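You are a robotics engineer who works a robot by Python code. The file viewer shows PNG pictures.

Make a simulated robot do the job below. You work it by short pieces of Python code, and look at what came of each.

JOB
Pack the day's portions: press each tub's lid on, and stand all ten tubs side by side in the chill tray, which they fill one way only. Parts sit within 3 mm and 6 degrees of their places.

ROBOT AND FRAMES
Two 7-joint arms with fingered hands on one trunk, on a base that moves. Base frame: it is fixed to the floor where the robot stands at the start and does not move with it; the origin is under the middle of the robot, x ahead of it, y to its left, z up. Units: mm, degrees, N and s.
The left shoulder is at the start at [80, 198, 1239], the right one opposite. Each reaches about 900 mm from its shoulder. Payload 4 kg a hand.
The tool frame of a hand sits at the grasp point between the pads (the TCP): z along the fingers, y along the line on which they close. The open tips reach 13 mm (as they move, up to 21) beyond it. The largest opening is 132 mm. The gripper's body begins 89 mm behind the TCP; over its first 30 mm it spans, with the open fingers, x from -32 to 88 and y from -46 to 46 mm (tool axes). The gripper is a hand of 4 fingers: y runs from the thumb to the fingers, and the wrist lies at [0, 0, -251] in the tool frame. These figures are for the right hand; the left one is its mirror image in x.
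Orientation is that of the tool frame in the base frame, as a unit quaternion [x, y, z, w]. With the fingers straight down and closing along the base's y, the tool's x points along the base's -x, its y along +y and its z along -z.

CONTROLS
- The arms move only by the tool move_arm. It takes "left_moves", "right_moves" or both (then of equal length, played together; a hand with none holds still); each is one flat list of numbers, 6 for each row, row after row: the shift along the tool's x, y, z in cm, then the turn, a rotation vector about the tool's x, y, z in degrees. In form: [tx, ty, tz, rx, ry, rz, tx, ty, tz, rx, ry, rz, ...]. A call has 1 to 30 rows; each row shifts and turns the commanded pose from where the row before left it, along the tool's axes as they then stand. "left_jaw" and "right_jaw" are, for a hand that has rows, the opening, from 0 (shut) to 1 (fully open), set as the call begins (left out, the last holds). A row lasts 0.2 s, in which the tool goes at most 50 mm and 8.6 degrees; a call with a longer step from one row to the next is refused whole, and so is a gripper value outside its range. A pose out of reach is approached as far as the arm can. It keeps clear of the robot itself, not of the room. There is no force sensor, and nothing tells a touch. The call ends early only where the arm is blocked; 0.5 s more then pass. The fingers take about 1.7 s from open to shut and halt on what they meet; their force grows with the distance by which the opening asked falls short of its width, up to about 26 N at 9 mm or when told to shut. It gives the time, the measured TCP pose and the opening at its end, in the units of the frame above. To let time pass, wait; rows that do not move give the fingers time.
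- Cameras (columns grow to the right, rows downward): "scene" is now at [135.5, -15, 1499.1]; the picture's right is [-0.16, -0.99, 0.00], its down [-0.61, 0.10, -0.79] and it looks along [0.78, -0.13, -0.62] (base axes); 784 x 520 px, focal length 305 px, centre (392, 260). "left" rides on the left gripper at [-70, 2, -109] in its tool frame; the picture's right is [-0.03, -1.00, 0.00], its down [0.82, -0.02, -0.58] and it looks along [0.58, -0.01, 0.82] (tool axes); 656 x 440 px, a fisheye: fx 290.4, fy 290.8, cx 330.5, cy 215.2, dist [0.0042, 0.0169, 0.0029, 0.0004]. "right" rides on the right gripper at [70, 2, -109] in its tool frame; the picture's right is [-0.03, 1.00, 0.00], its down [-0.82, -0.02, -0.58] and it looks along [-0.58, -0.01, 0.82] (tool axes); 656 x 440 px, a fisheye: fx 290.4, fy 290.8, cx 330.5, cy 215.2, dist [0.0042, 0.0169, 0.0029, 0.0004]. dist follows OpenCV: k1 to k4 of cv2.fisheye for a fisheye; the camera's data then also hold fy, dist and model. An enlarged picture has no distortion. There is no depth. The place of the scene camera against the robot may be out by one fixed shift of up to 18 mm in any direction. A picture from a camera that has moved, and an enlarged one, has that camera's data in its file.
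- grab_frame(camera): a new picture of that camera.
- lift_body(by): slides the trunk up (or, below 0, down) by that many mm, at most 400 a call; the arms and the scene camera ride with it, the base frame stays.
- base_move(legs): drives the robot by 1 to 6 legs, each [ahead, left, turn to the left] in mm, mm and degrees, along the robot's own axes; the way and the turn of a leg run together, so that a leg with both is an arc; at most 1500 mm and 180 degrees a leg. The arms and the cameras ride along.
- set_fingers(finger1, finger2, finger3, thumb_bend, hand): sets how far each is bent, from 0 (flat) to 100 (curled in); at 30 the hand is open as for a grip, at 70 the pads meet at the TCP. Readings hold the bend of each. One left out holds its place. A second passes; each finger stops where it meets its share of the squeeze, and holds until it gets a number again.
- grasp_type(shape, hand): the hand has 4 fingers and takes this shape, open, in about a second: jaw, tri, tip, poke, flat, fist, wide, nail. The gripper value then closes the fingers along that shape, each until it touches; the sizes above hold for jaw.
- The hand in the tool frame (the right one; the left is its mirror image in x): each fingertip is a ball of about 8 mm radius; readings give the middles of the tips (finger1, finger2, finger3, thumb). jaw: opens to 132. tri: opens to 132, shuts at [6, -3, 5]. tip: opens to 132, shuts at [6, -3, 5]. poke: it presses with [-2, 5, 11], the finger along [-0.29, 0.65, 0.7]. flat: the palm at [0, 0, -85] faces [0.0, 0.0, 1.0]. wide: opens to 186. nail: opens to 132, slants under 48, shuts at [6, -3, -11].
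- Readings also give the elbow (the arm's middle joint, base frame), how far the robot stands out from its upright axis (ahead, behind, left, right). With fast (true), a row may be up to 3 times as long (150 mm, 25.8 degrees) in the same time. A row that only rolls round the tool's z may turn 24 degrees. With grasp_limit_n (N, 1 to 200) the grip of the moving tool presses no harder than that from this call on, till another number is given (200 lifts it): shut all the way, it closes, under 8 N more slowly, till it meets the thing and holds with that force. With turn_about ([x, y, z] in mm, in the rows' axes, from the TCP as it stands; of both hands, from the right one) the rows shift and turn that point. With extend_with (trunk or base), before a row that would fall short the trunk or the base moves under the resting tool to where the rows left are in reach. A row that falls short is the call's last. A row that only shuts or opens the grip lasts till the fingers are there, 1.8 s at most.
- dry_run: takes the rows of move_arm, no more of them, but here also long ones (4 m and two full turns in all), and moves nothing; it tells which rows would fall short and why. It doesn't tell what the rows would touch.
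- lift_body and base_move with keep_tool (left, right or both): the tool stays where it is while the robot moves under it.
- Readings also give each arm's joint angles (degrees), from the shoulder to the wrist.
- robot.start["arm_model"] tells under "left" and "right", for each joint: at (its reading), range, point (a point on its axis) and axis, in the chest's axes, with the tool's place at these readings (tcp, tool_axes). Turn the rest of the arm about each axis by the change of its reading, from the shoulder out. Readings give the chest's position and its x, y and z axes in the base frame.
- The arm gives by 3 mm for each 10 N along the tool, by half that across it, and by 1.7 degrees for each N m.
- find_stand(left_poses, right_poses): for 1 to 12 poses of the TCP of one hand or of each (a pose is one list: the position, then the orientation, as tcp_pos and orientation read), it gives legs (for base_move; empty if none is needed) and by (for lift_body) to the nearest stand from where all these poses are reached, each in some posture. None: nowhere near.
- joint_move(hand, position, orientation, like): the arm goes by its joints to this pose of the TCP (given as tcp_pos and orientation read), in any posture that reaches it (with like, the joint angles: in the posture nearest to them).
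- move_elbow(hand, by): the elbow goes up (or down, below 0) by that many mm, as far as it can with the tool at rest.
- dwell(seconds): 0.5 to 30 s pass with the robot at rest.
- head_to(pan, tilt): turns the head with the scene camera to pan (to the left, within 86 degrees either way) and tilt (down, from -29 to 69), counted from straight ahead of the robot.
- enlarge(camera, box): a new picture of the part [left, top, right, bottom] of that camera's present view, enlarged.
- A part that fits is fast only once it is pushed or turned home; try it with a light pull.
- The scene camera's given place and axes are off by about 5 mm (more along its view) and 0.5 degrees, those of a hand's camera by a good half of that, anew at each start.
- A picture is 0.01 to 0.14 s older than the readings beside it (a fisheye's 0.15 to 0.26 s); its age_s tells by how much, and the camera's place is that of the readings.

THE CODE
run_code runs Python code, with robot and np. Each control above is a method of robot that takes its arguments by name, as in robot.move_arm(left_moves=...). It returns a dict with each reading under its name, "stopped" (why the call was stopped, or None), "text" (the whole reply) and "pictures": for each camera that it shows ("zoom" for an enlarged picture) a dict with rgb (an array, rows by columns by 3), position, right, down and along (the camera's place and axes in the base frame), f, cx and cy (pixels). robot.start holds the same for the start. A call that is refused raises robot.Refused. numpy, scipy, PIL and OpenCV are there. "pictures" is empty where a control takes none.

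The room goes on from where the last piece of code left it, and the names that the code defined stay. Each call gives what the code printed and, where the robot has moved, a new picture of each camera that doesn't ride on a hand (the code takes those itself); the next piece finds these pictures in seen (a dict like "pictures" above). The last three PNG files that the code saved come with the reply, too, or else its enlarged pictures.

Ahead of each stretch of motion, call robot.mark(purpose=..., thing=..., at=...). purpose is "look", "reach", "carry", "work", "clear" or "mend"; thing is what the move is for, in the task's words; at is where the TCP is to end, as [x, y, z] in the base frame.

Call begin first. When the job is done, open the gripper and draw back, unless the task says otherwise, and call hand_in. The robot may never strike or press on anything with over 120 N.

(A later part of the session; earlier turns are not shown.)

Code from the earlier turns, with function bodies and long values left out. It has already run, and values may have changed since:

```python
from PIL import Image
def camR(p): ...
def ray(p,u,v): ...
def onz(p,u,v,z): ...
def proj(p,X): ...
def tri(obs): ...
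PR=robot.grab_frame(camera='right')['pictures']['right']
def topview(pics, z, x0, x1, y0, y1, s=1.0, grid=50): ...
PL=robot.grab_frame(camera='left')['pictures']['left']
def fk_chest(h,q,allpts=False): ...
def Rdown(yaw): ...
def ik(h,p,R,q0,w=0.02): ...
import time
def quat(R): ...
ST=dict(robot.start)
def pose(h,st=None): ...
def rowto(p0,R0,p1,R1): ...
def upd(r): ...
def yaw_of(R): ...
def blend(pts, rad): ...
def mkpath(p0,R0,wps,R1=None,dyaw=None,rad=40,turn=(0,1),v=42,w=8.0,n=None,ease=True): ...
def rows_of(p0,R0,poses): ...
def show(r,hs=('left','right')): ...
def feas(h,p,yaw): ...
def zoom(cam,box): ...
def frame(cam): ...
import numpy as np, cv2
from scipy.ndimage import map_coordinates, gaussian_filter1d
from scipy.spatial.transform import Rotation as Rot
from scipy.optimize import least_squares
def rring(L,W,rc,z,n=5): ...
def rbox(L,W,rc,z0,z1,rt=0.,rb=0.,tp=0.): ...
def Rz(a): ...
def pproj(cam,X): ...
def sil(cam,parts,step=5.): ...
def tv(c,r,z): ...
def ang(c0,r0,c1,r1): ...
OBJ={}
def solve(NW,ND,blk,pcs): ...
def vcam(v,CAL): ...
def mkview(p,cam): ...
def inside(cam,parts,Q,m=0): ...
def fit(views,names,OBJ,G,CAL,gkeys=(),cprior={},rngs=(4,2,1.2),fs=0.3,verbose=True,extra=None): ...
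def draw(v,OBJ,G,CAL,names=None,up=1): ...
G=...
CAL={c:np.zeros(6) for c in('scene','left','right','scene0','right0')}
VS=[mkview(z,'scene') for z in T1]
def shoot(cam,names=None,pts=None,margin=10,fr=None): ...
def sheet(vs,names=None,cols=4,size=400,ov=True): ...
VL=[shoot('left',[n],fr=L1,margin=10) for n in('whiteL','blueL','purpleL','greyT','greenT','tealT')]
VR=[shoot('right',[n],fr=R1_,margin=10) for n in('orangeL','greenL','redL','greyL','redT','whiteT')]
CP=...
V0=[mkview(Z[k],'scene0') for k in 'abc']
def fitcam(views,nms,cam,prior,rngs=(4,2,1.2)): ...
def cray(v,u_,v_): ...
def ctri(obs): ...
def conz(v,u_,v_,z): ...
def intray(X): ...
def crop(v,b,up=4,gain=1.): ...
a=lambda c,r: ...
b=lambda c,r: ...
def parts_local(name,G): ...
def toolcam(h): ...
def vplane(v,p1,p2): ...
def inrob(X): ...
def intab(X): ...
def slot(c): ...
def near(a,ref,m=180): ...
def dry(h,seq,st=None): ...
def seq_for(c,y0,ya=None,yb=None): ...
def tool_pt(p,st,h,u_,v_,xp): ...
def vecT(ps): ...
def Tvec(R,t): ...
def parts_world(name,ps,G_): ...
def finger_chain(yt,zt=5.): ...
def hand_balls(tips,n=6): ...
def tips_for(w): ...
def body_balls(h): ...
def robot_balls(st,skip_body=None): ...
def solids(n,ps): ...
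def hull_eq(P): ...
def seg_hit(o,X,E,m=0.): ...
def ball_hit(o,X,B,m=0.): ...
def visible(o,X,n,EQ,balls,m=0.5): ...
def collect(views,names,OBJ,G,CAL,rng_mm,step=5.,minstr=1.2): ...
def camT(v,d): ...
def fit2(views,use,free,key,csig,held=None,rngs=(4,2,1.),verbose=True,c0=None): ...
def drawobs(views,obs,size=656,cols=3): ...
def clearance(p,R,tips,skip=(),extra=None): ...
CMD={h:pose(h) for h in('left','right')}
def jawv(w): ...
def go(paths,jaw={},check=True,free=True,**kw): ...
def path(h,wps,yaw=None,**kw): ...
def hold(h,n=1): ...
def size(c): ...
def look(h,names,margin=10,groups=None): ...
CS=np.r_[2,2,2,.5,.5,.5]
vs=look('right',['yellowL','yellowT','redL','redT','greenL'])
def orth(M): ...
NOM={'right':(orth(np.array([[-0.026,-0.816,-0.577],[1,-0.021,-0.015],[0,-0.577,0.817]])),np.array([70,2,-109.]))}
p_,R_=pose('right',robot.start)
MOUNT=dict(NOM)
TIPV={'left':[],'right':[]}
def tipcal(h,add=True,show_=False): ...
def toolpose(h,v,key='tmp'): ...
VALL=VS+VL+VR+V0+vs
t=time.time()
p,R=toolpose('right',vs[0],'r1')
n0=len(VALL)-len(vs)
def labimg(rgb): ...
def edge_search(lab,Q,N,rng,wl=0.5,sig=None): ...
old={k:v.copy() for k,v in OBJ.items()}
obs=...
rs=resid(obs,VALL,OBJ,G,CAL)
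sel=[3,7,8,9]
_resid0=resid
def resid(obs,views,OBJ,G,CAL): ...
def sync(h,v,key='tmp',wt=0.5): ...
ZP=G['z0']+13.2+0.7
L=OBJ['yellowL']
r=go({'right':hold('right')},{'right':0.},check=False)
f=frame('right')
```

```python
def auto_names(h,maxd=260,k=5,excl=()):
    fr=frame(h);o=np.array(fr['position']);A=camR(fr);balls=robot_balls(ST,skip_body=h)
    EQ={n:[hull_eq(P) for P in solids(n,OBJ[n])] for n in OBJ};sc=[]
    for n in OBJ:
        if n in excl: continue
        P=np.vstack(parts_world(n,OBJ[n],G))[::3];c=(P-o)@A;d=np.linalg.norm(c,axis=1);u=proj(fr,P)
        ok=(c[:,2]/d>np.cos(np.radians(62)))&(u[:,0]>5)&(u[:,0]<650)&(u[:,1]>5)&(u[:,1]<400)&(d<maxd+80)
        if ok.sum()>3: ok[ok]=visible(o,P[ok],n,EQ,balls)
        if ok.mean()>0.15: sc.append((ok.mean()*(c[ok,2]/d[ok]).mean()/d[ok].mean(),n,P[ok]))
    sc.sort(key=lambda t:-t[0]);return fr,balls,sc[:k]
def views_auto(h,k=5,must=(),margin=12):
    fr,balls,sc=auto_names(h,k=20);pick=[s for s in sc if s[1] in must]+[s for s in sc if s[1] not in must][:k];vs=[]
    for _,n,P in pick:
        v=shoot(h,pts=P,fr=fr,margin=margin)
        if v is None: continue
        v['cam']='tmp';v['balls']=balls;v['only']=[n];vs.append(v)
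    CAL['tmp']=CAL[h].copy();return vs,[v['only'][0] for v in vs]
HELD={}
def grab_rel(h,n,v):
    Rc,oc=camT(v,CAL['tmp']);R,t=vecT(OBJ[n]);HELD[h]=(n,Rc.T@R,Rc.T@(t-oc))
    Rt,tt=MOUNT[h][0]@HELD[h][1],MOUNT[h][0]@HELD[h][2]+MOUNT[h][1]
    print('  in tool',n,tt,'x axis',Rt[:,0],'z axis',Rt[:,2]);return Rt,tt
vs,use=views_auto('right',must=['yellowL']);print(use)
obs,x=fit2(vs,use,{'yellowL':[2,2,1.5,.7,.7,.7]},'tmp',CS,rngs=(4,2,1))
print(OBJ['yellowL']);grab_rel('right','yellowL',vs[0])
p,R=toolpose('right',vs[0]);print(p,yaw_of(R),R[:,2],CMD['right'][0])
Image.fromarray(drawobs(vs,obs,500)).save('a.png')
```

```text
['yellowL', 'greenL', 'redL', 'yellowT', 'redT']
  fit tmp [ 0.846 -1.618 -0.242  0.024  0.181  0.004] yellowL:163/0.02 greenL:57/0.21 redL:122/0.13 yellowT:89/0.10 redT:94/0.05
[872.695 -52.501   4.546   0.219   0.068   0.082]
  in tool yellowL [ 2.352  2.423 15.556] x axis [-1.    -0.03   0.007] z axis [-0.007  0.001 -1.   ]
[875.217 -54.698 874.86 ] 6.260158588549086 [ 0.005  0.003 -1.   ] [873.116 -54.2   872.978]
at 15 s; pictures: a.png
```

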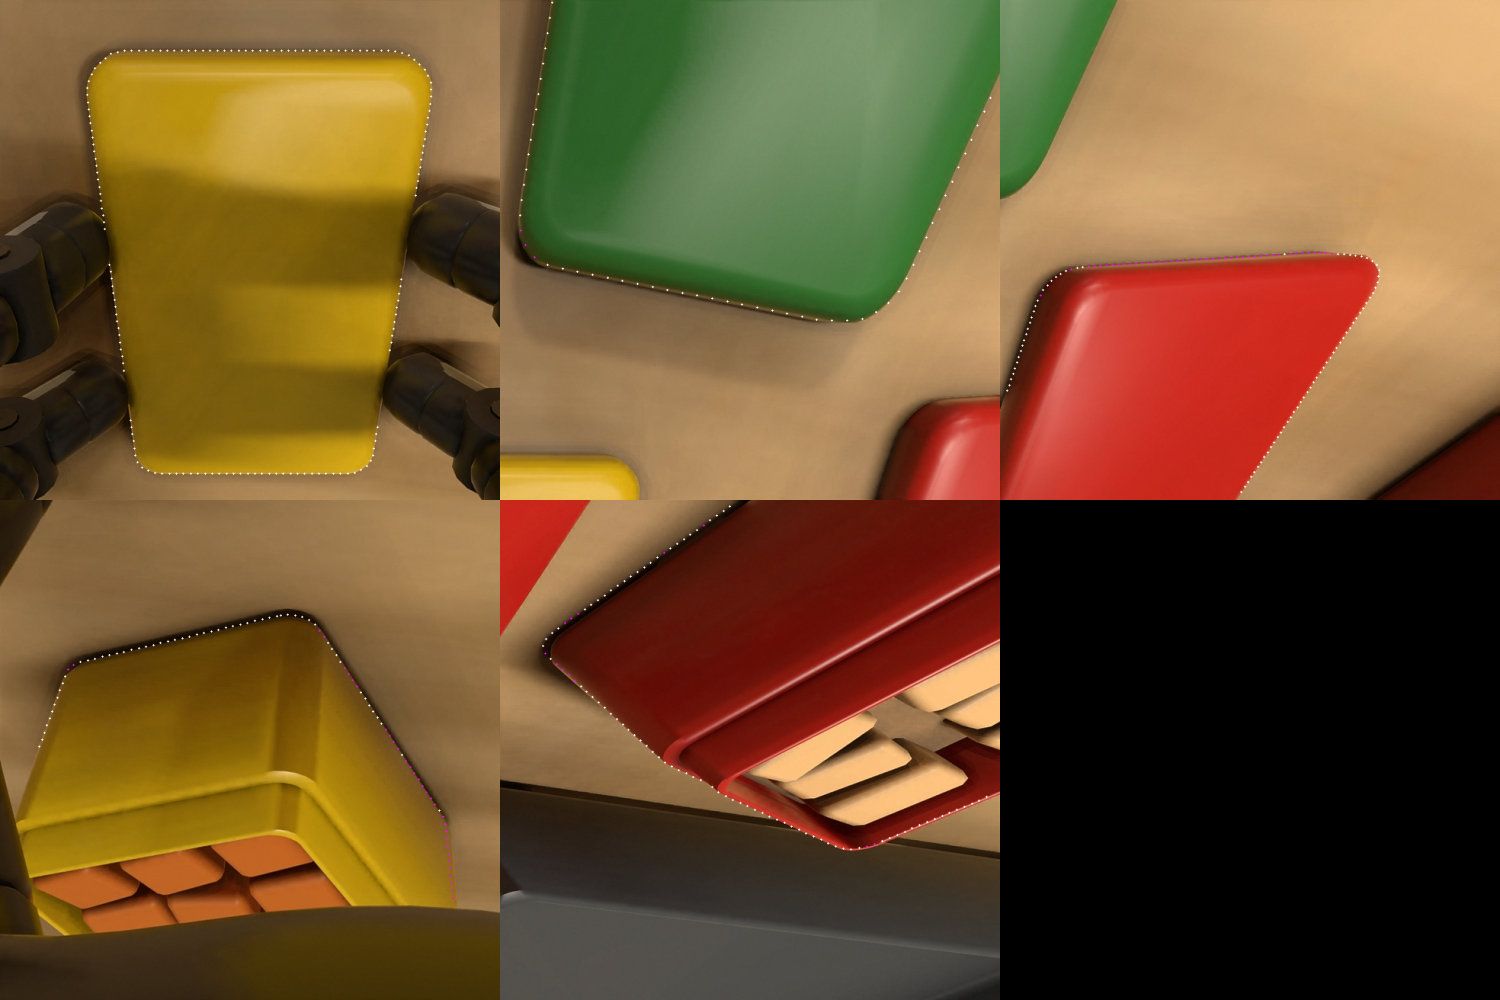

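```python
def rel_tool(h):
    return MOUNT[h][0]@HELD[h][1],MOUNT[h][0]@HELD[h][2]+MOUNT[h][1]
def tool_for(h,xy,yaw,dz):
    Rt,tt=rel_tool(h);R=Rz(yaw)@Rt.T;return np.r_[xy,G['z0']+dz]-R@tt,R
def pathR(h,wps,R1,**kw):
    return mkpath(*CMD[h],wps,R1,**kw)
def predict_held(h):
    Rt,tt=rel_tool(h);p,R=pose(h);OBJ[HELD[h][0]]=Tvec(R@Rt,p+R@tt)
p,R=sync('right',vs[0])
T=OBJ['yellowT'];pt,Rt_=tool_for('right',T[:2],T[2],G['H']+12)
robot.mark(purpose='carry',thing='yellow lid',at=[float(a) for a in pt])
r=go({'right':pathR('right',[p+[0,0,80],pt+[0,0,28],pt],Rt_,rad=[40,20],turn=(.15,.8),v=36)})
print(r['right_fingertips'])
predict_held('right')
f=frame('right');Image.fromarray(f['rgb']).save('a.png')
```

```text
tool [875.217 -54.698 874.86 ] yaw 6.26 tilt [ 0.156 -0.432] | minus cmd [ 2.101 -0.499  1.882] 0.02 | minus read [-0.783  1.402 -0.24 ]
 right n=8 t=17.1 at [1027.3  -70.8  924.9] err [-0.792 -0.058 -3.847] rot [0.162 0.177 0.284] w 51.3 q [12.1, 12.1, 50.4, 33.2, 141.0, 117.4, 6.2] chest 1393.8 out [639.0, 275.0, 418.0, 375.0]
[[17.7, 37.4, 5.5], [-18.2, 36.2, 4.9], [-17.2, -32.3, 4.2], [18.2, -30.9, 4.9]]
at 17 s; pictures: scene, a.png
```

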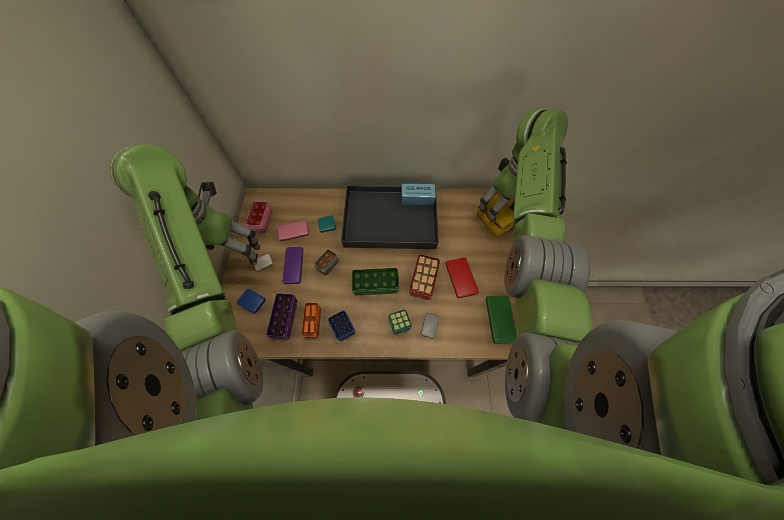

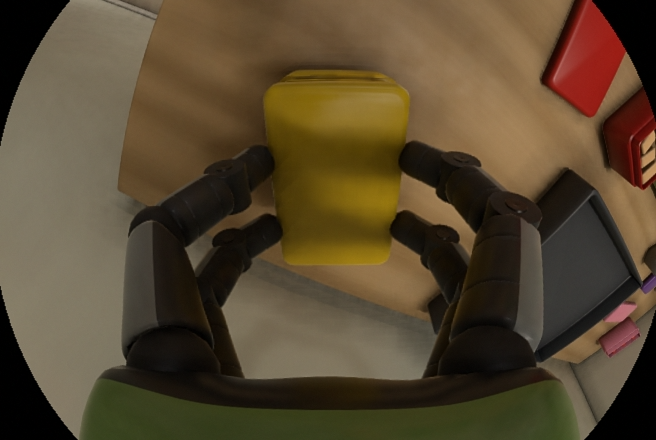

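```python
vs,use=views_auto('right',must=['yellowL','yellowT']);print(use)
n,Rr0,tr0=HELD['right']
obs,x=fit2(vs,use,{'yellowL':[1.5,1.5,1,2.5,1.5,1.5],'yellowT':[.3,.3,.2,1e-3,1e-3,1e-3]},'tmp',CS,held=HELD['right'],rngs=(4,2,1))
print(OBJ['yellowL'],OBJ['yellowT']);grab_rel('right','yellowL',vs[0])
p,R=toolpose('right',vs[0]);print(p,yaw_of(R),R[:,2],CMD['right'][0])
Image.fromarray(drawobs(vs,obs,600)).save('a.png')
z=shoot('scene',['yellowT','yellowL'],margin=25);Image.fromarray(z['rgb']).save('b.png')
```

```text
['yellowL', 'yellowT', 'redL', 'redT', 'tray']
  fit tmp [-0.347  3.159 -0.193  0.263  0.064 -0.129] yellowL:146/0.06 yellowT:49/0.04 redL:91/0.18 redT:119/0.33 tray:117/0.05
[1024.727  -69.385   25.458   53.271   -0.083    0.108] [1024.845  -69.477   24.602   -0.      -0.      -0.   ]
  in tool yellowL [ 2.373  2.614 15.018] x axis [-1.    -0.022 -0.   ] z axis [ 0.     0.002 -1.   ]
[1028.064  -70.65   927.358] 26.7337528866471 [-0.003 -0.    -1.   ] [1028.092  -70.742  928.747]
at 17 s; pictures: a.png, b.png
```

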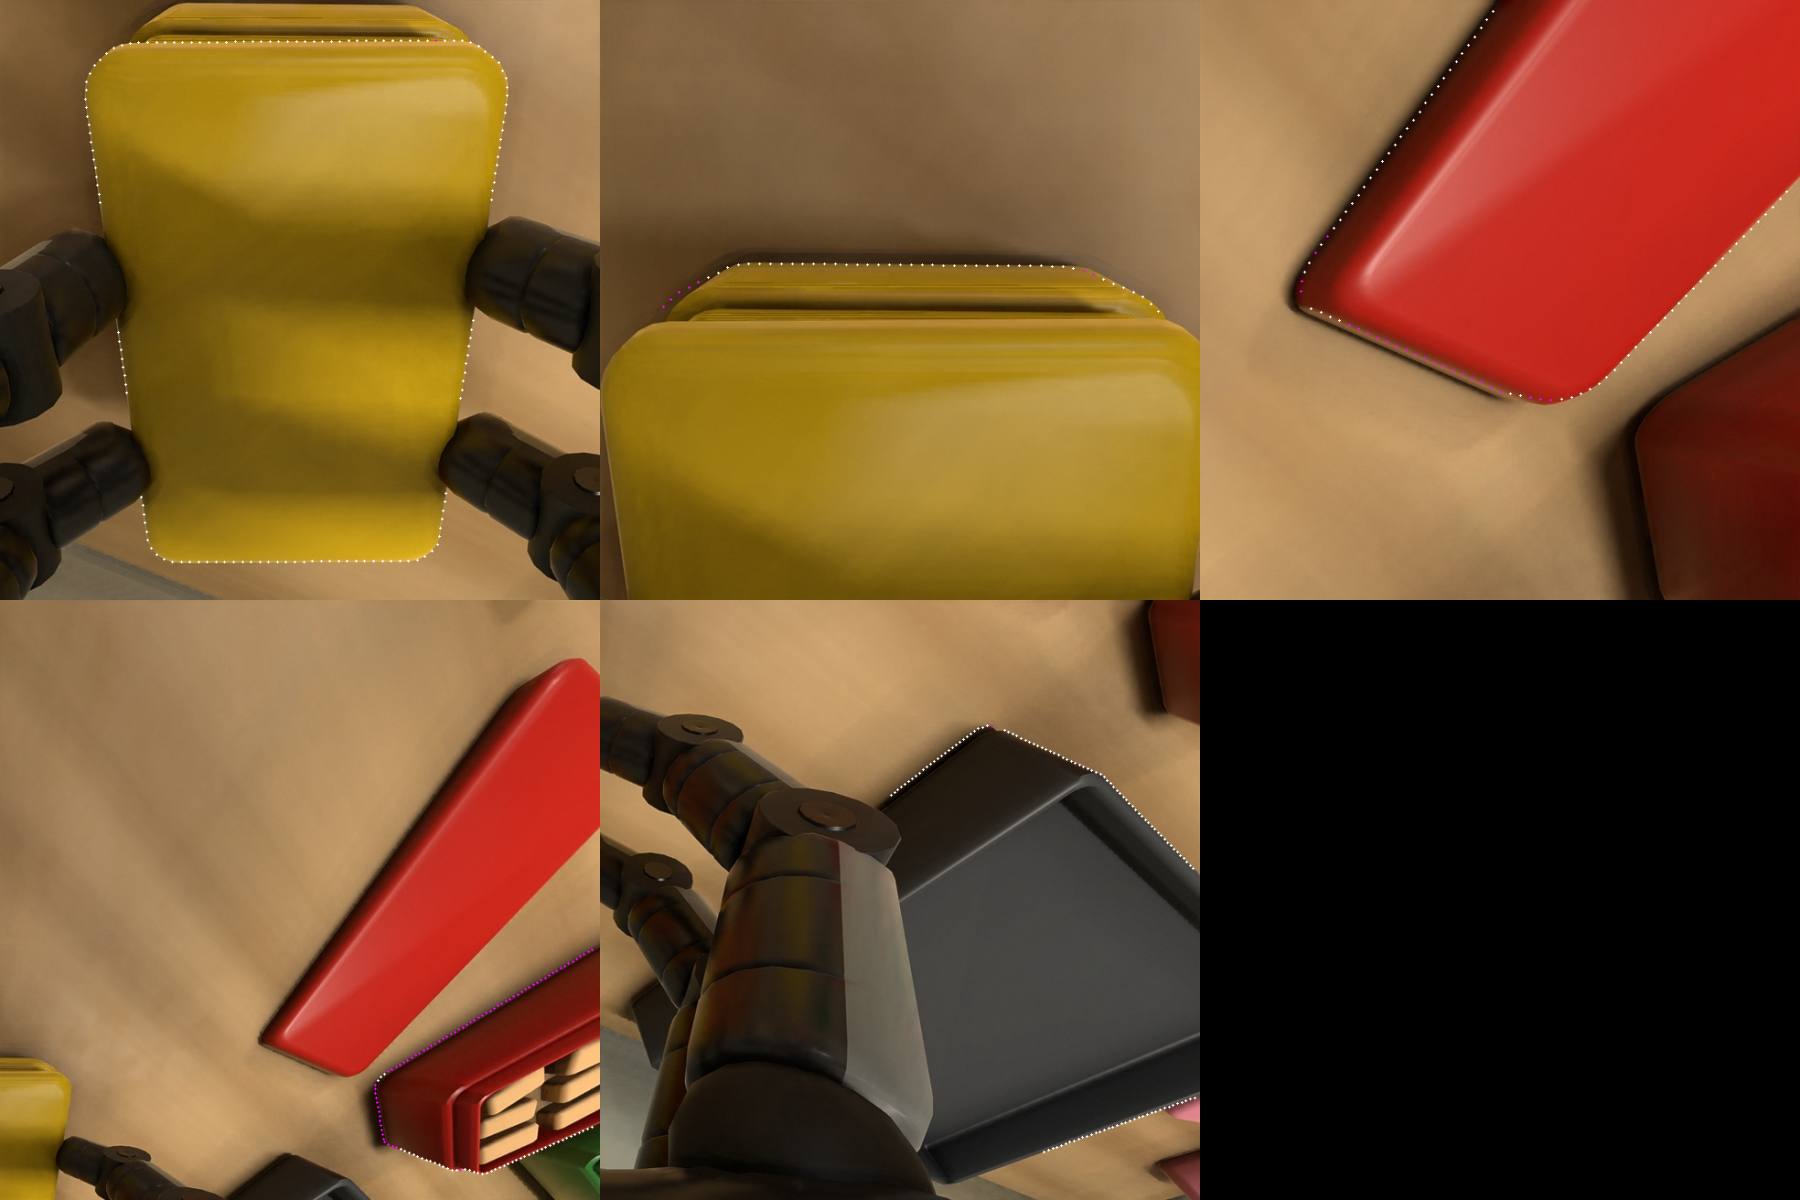

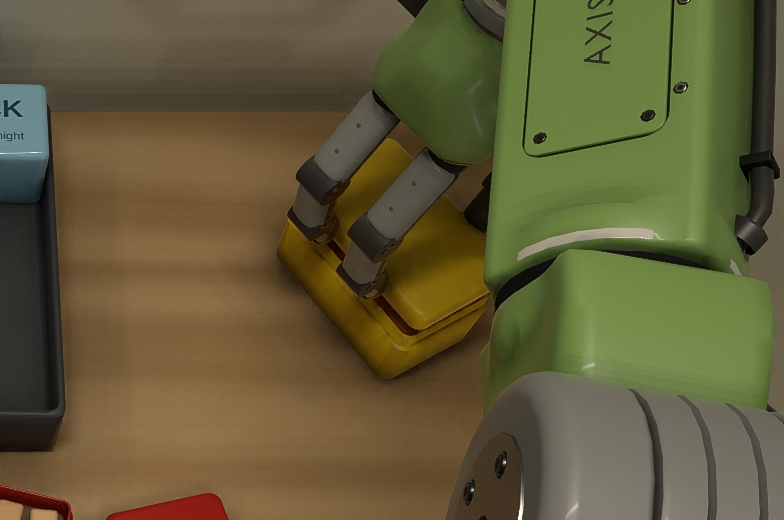

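```python
p,R=sync('right',vs[0])
T=OBJ['yellowT'];HBK=G['H']-G['hn']
p1,R1=tool_for('right',T[:2],T[2],G['H']+4);p2,_=tool_for('right',T[:2],T[2],HBK-3)
robot.mark(purpose='work',thing='yellow lid',at=[float(a) for a in p2])
P=[(p1,R1)]+[(p1+(p2-p1)*t,R1) for t in (.3,.55,.8,1.)]
r=go({'right':P})
print(r['right_fingertips'],r['right_bend'])
predict_held('right')
vs,use=views_auto('right',must=['yellowL','yellowT']);print(use)
obs,x=fit2(vs,use,{'yellowL':[1.5,1.5,1,2.5,1.5,1.5],'yellowT':[1,1,.7,1e-3,1e-3,1e-3]},'tmp',CS,held=HELD['right'],rngs=(4,2,1))
print(OBJ['yellowL'],OBJ['yellowT']);grab_rel('right','yellowL',vs[0])
p,R=toolpose('right',vs[0]);print(p,yaw_of(R),R[:,2],CMD['right'][0])
Image.fromarray(drawobs(vs[:2],obs,700)).save('a.png')
z=shoot('scene',['yellowT','yellowL'],margin=6);Image.fromarray(np.clip(z['rgb']*1.5,0,255).astype(np.uint8)).save('b.png')
```

```text
tool [1028.064  -70.65   927.358] yaw 26.73 tilt [0.189 0.007] | minus cmd [-0.028  0.092 -1.39 ] 0.42 | minus read [0.764 0.15  2.458]
 right n=5 t=18.4 at [1027.1  -71.7  907. ] err [-1.034 -0.887  2.009] rot [ 0.252 -0.444 -0.335] w 51.3 q [12.1, 13.2, 46.8, 33.4, 142.9, 113.8, 9.1] chest 1393.9 out [639.0, 275.0, 418.0, 376.0]
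[[17.7, 37.4, 5.5], [-18.2, 36.2, 4.9], [-17.2, -32.3, 4.2], [18.2, -30.9, 4.9]] [53.0, 53.0, 56.0, 55.0]
['yellowL', 'redL', 'tray']
  fit tmp [-1.156  1.366  1.006  0.146  0.114  0.024] yellowL:145/0.07 redL:87/0.12 tray:97/0.08
[1025.144  -69.598   24.32    34.47    -0.064    0.001] [1024.845  -69.477   24.602   -0.      -0.      -0.   ]
  in tool yellowL [ 2.543  2.68  14.552] x axis [-1.    -0.021  0.003] z axis [-0.003  0.001 -1.   ]
[1028.561  -70.943  908.106] 25.54205566242221 [ 0.002  0.002 -1.   ] [1028.134  -70.813  904.991]
at 18 s; pictures: scene, a.png, b.png
```

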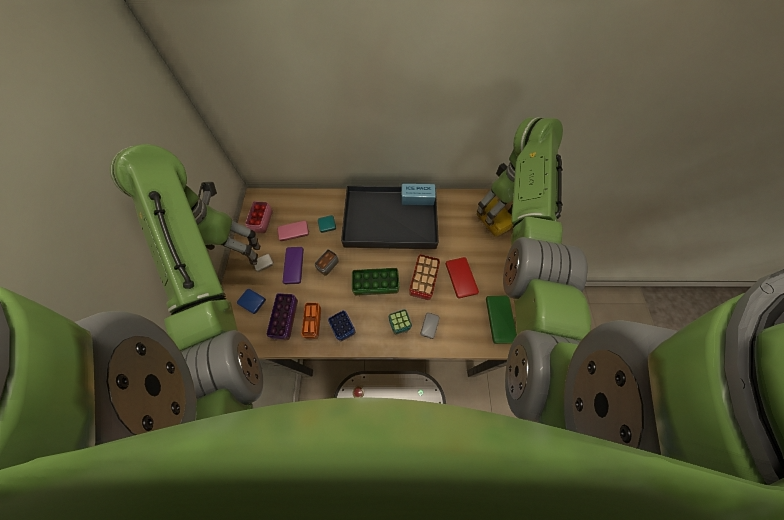

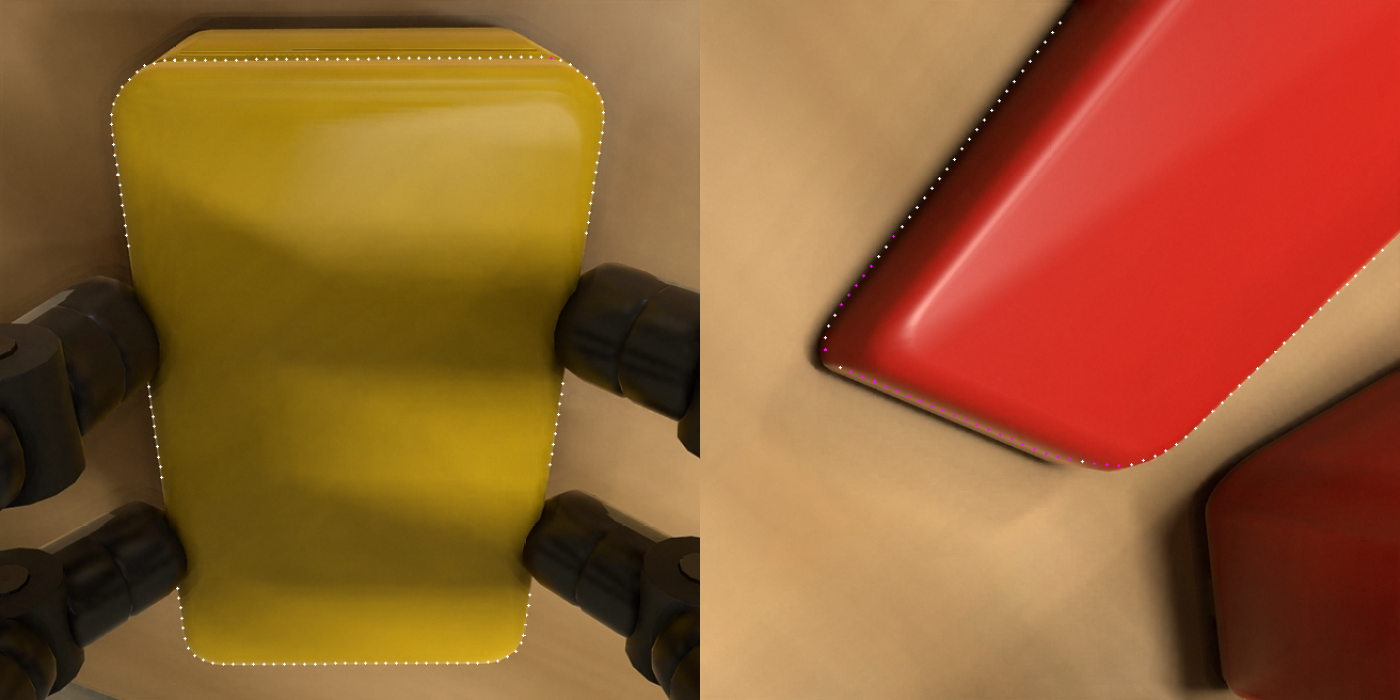

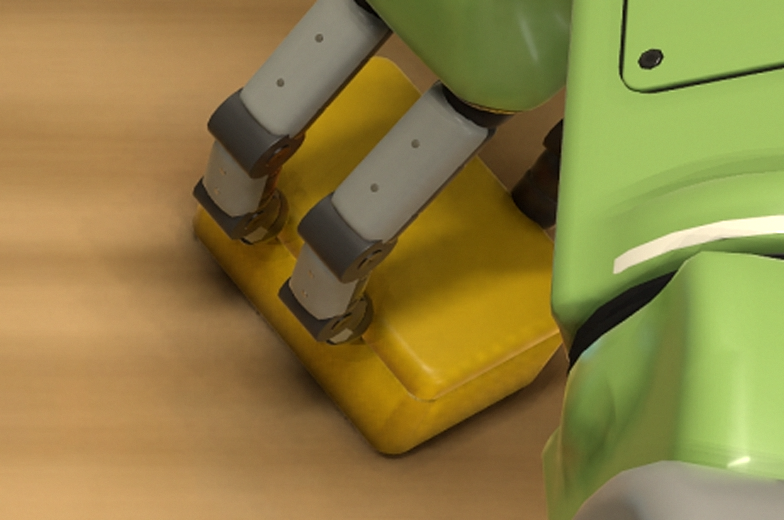

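```python
pc,Rc_=CMD['right']
r=go({'right':[(pc+[0,0,-3],Rc_),(pc+[0,0,-5.5],Rc_),(pc+[0,0,-5.5],Rc_)]},free=False)
print(r['right_fingertips'],r['right_bend'])
predict_held('right')
vs,use=views_auto('right',must=['yellowL','yellowT']);print(use)
obs,x=fit2(vs,use,{'yellowL':[1.5,1.5,1,4,1.5,1.5]},'tmp',CS,held=HELD['right'],rngs=(4,2,1))
print(OBJ['yellowL'],OBJ['yellowT']);grab_rel('right','yellowL',vs[0])
p,R=toolpose('right',vs[0]);print(p,yaw_of(R),R[:,2],CMD['right'][0])
Image.fromarray(drawobs(vs[:2],obs,700)).save('a.png')
z=shoot('scene',['yellowT','yellowL'],margin=6);Image.fromarray(np.clip(z['rgb']*1.5,0,255).astype(np.uint8)).save('b.png')
```

```text
right n=3 t=19.4 at [1030.6  -71.4  905.7] err [ 2.466 -0.587  6.209] rot [ 0.277 -0.556 -0.335] w 51.4 q [12.1, 14.2, 45.7, 33.0, 143.4, 113.1, 9.5] chest 1393.0 out [641.0, 275.0, 419.0, 376.0]
[[17.7, 37.4, 5.5], [-18.2, 36.2, 4.9], [-17.2, -32.3, 4.2], [19.6, -31.2, 3.8]] [53.0, 53.0, 56.0, 55.0]
['yellowL', 'yellowT', 'redL', 'tray']
  fit tmp [-1.576 -1.8   -0.66   0.08  -0.21   0.065] yellowL:147/0.06 yellowT:44/0.09 redL:92/0.07 tray:101/0.11
[1025.753  -70.957   24.041   35.421   -0.194    0.02 ] [1024.845  -69.477   24.602   -0.      -0.      -0.   ]
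  in tool yellowL [ 2.707  2.874 13.512] x axis [-1.    -0.022  0.008] z axis [-0.008 -0.001 -1.   ]
[1029.332  -72.388  908.038] 25.297006608720558 [ 0.007 -0.001 -1.   ] [1028.134  -70.813  899.491]
at 19 s; pictures: scene, a.png, b.png
```

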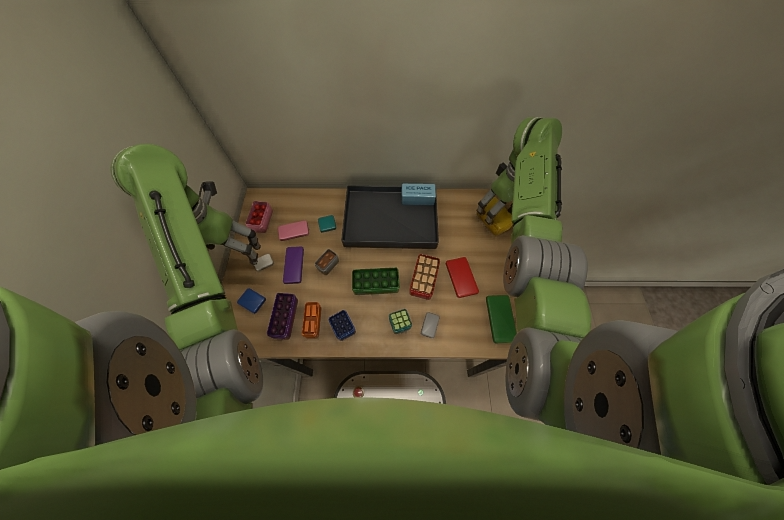

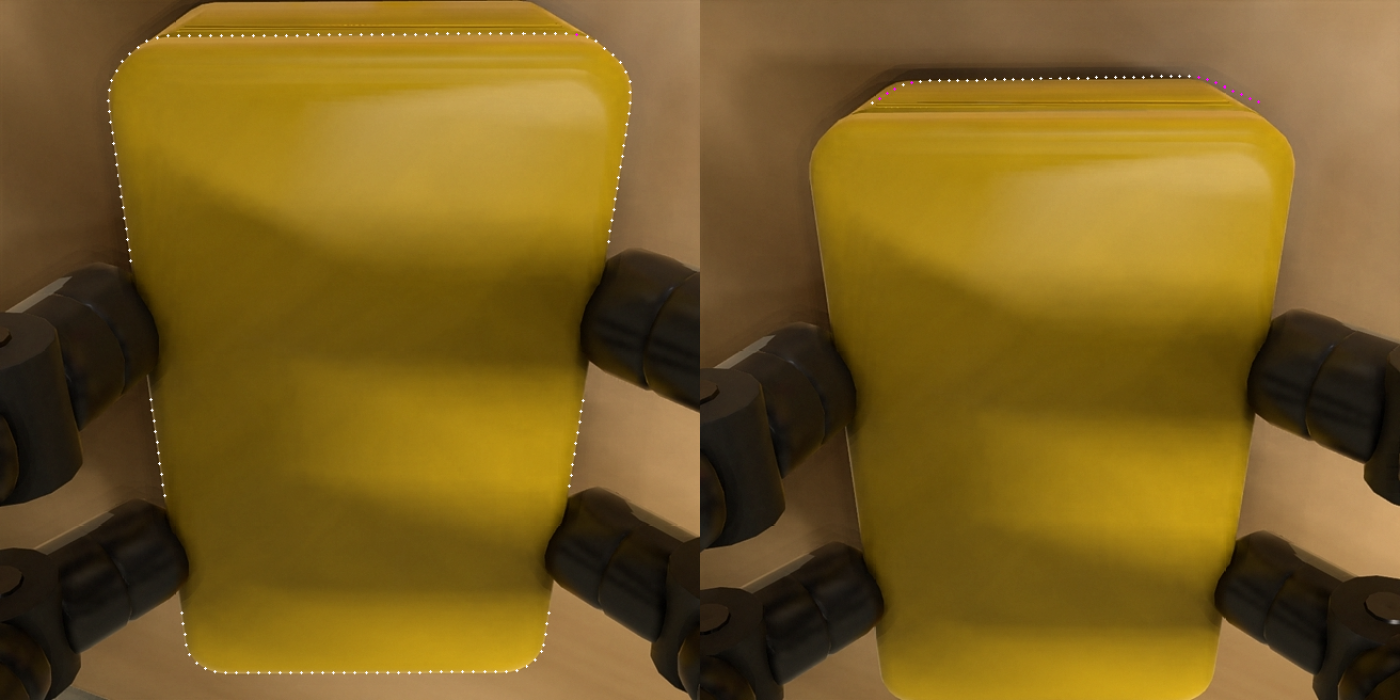

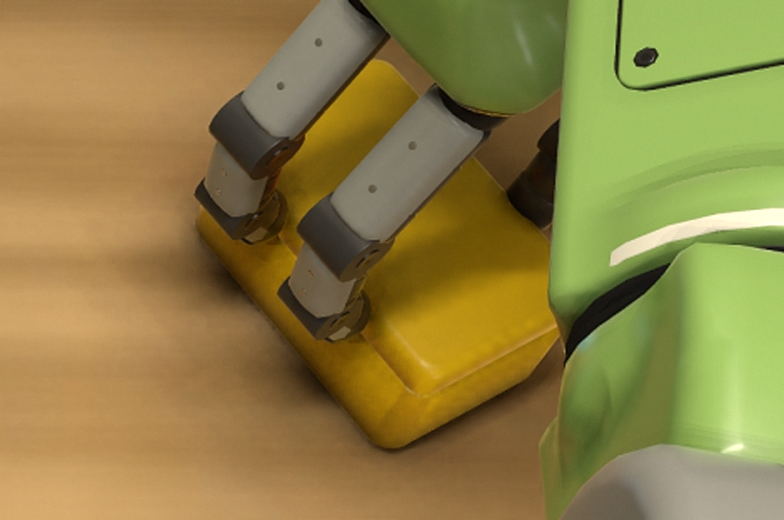

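```python
pc,Rc_=CMD['right']
robot.mark(purpose='carry',thing='yellow tub',at=[float(a) for a in np.r_[slot('yellow')[:2],925]])
r=go({'right':[(pc+[0,0,z],Rc_) for z in (6,12,20,28)]})
print(r['right_fingertips'],r['right_bend'])
f=frame('right');Image.fromarray(f['rgb']).save('a.png')
z=shoot('scene',['yellowT','yellowL'],margin=12);Image.fromarray(np.clip(z['rgb']*1.5,0,255).astype(np.uint8)).save('b.png')
```

```text
right n=4 t=20.7 at [1027.   -72.6  926.1] err [-1.134 -1.787 -1.391] rot [-0.246 -0.323 -0.447] w 51.4 q [11.9, 11.8, 50.0, 33.5, 141.0, 116.5, 7.9] chest 1396.5 out [639.0, 275.0, 418.0, 375.0]
[[17.7, 37.4, 5.5], [-18.2, 36.2, 4.9], [-17.2, -32.3, 4.2], [18.8, -31.0, 3.9]] [53.0, 53.0, 56.0, 55.0]
at 21 s; pictures: scene, a.png, b.png
```

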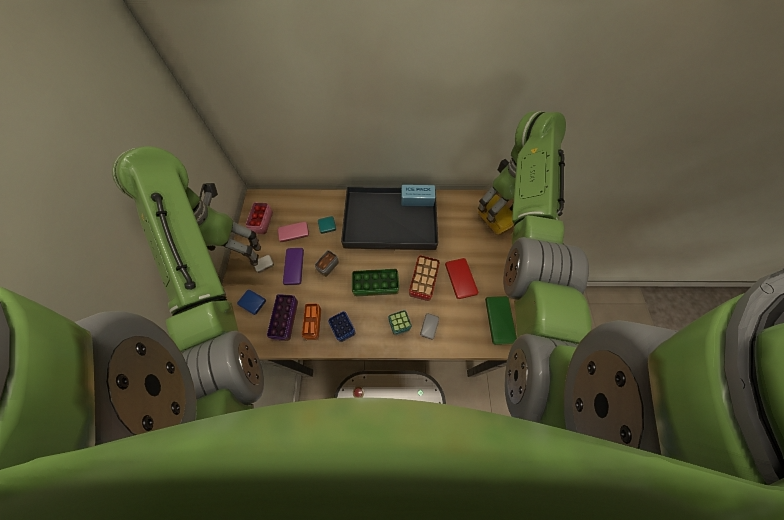

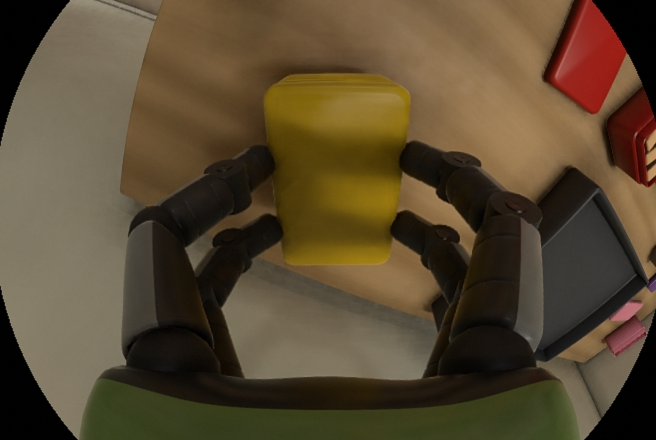

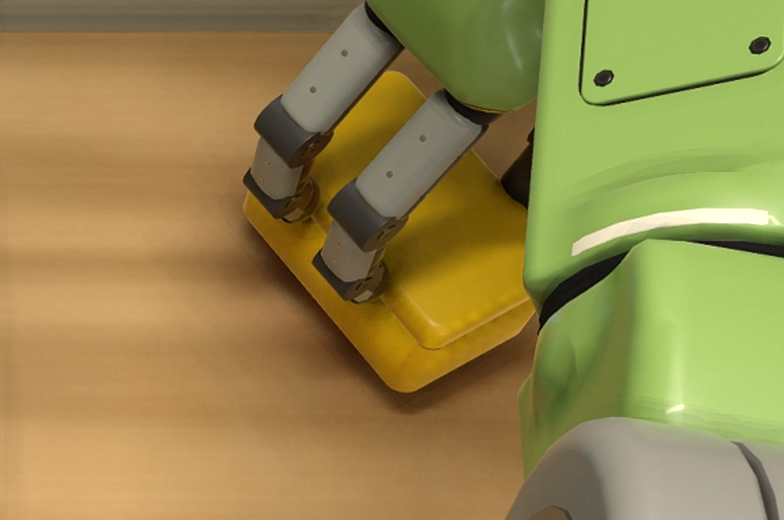

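```python
def close_up(h,c):
    n,Rr_,tr_=HELD[h];HELD[h]=(c+'C',Rr_,tr_-Rr_@np.array([0,0,G['H']-G['hn']+G['gap']]))
    OBJ.pop(c+'L');OBJ.pop(c+'T');OBJ[c+'C']=np.zeros(6);predict_held(h)
def measure(h,must=(),free={},sig=[1,1,1,1.5,1,1],img='a.png',k=4,sz=500,rngs=(4,2,1)):
    n=HELD[h][0];predict_held(h)
    vs,use=views_auto(h,k=k,must=[n]+list(must))
    obs,x=fit2(vs,use,dict({n:sig},**{a:b for a,b in free.items() if a in use}),'tmp',CS,held=HELD[h],rngs=rngs)
    print(' ',n,OBJ[n]);grab_rel(h,n,vs[0])
    if img: Image.fromarray(drawobs(vs,obs,sz)).save(img)
    return vs,obs
def trayw(x,y): return OBJ['tray'][:2]+(Rz(OBJ['tray'][2])@[x,y,0])[:2]
def slot_t(c): return intray(np.r_[slot(c)[:2],0])[:2]
close_up('right','yellow')
vs,obs=measure('right',img=None);p,R=sync('right',vs[0])
st_=slot_t('yellow');print(st_)
pt,Rt_=tool_for('right',trayw(*(st_+[-3,3])),slot('yellow')[2],G['tF']+8)
zc=pt[2]+46
w1=np.r_[p[:2],zc];w2=np.r_[trayw(25,-60),zc];w3=np.r_[pt[:2],zc-4]
r=go({'right':pathR('right',[w1,w2,w3,pt],Rt_,rad=[35,60,20],turn=(.08,.66),v=34,w=7)})
print(r['right_fingertips'])
vs,obs=measure('right',must=['tray','ice']);p,R=sync('right',vs[0])
print('in tray',intray(np.r_[OBJ['yellowC'][:2],0])[:2]-st_,OBJ['yellowC'][2]-slot('yellow')[2])
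```

```text
fit tmp [-0.595  1.451  1.176  0.099 -0.256 -0.531] yellowC:153/0.06 redL:88/0.07 redT:115/0.32 tray:90/0.05
  yellowC [1024.461  -69.993   24.497   19.649   -1.036    0.217]
  in tool yellowC [ 2.677  2.747 48.928] x axis [-1.    -0.021  0.007] z axis [-0.007  0.002 -1.   ]
  tool [1027.967  -70.656  927.676] yaw 25.73 tilt [-0.467 -0.195] | minus cmd [-0.167  0.157  0.184] -0.15 | minus read [0.967 1.944 1.576]
[60.1  18.03]
 right n=15 t=24.9 at [1122.2  241.4  935. ] err [ 1.532 -0.267  0.68 ] rot [ 0.782 -0.201 -0.35 ] w 51.4 q [-20.5, 49.9, 16.8, 17.6, 149.8, 101.0, -10.6] chest 1396.0 out [711.0, 275.0, 419.0, 284.0]
[[17.7, 37.4, 5.5], [-18.2, 36.2, 4.9], [-17.2, -32.3, 4.2], [18.8, -31.0, 3.9]]
  fit tmp [-0.508 -0.374  0.376 -0.249 -0.294  0.077] yellowC:154/0.06 ice:62/0.35 tealL:41/0.09 greenT:108/0.13
  yellowC [1119.817  237.801   82.502   29.254    0.59    -0.417]
  in tool yellowC [ 2.694  2.695 48.889] x axis [-1.    -0.021  0.007] z axis [-0.007  0.001 -1.   ]
  tool [1122.453  239.335  937.274] yaw 83.68 tilt [ 1.101 -0.271] | minus cmd [ 1.786 -2.332  2.954] -0.67 | minus read [ 0.253 -2.065  2.274]
in tray [-0.596  1.439] -0.6212786269808106
at 25 s; pictures: scene, a.png
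```

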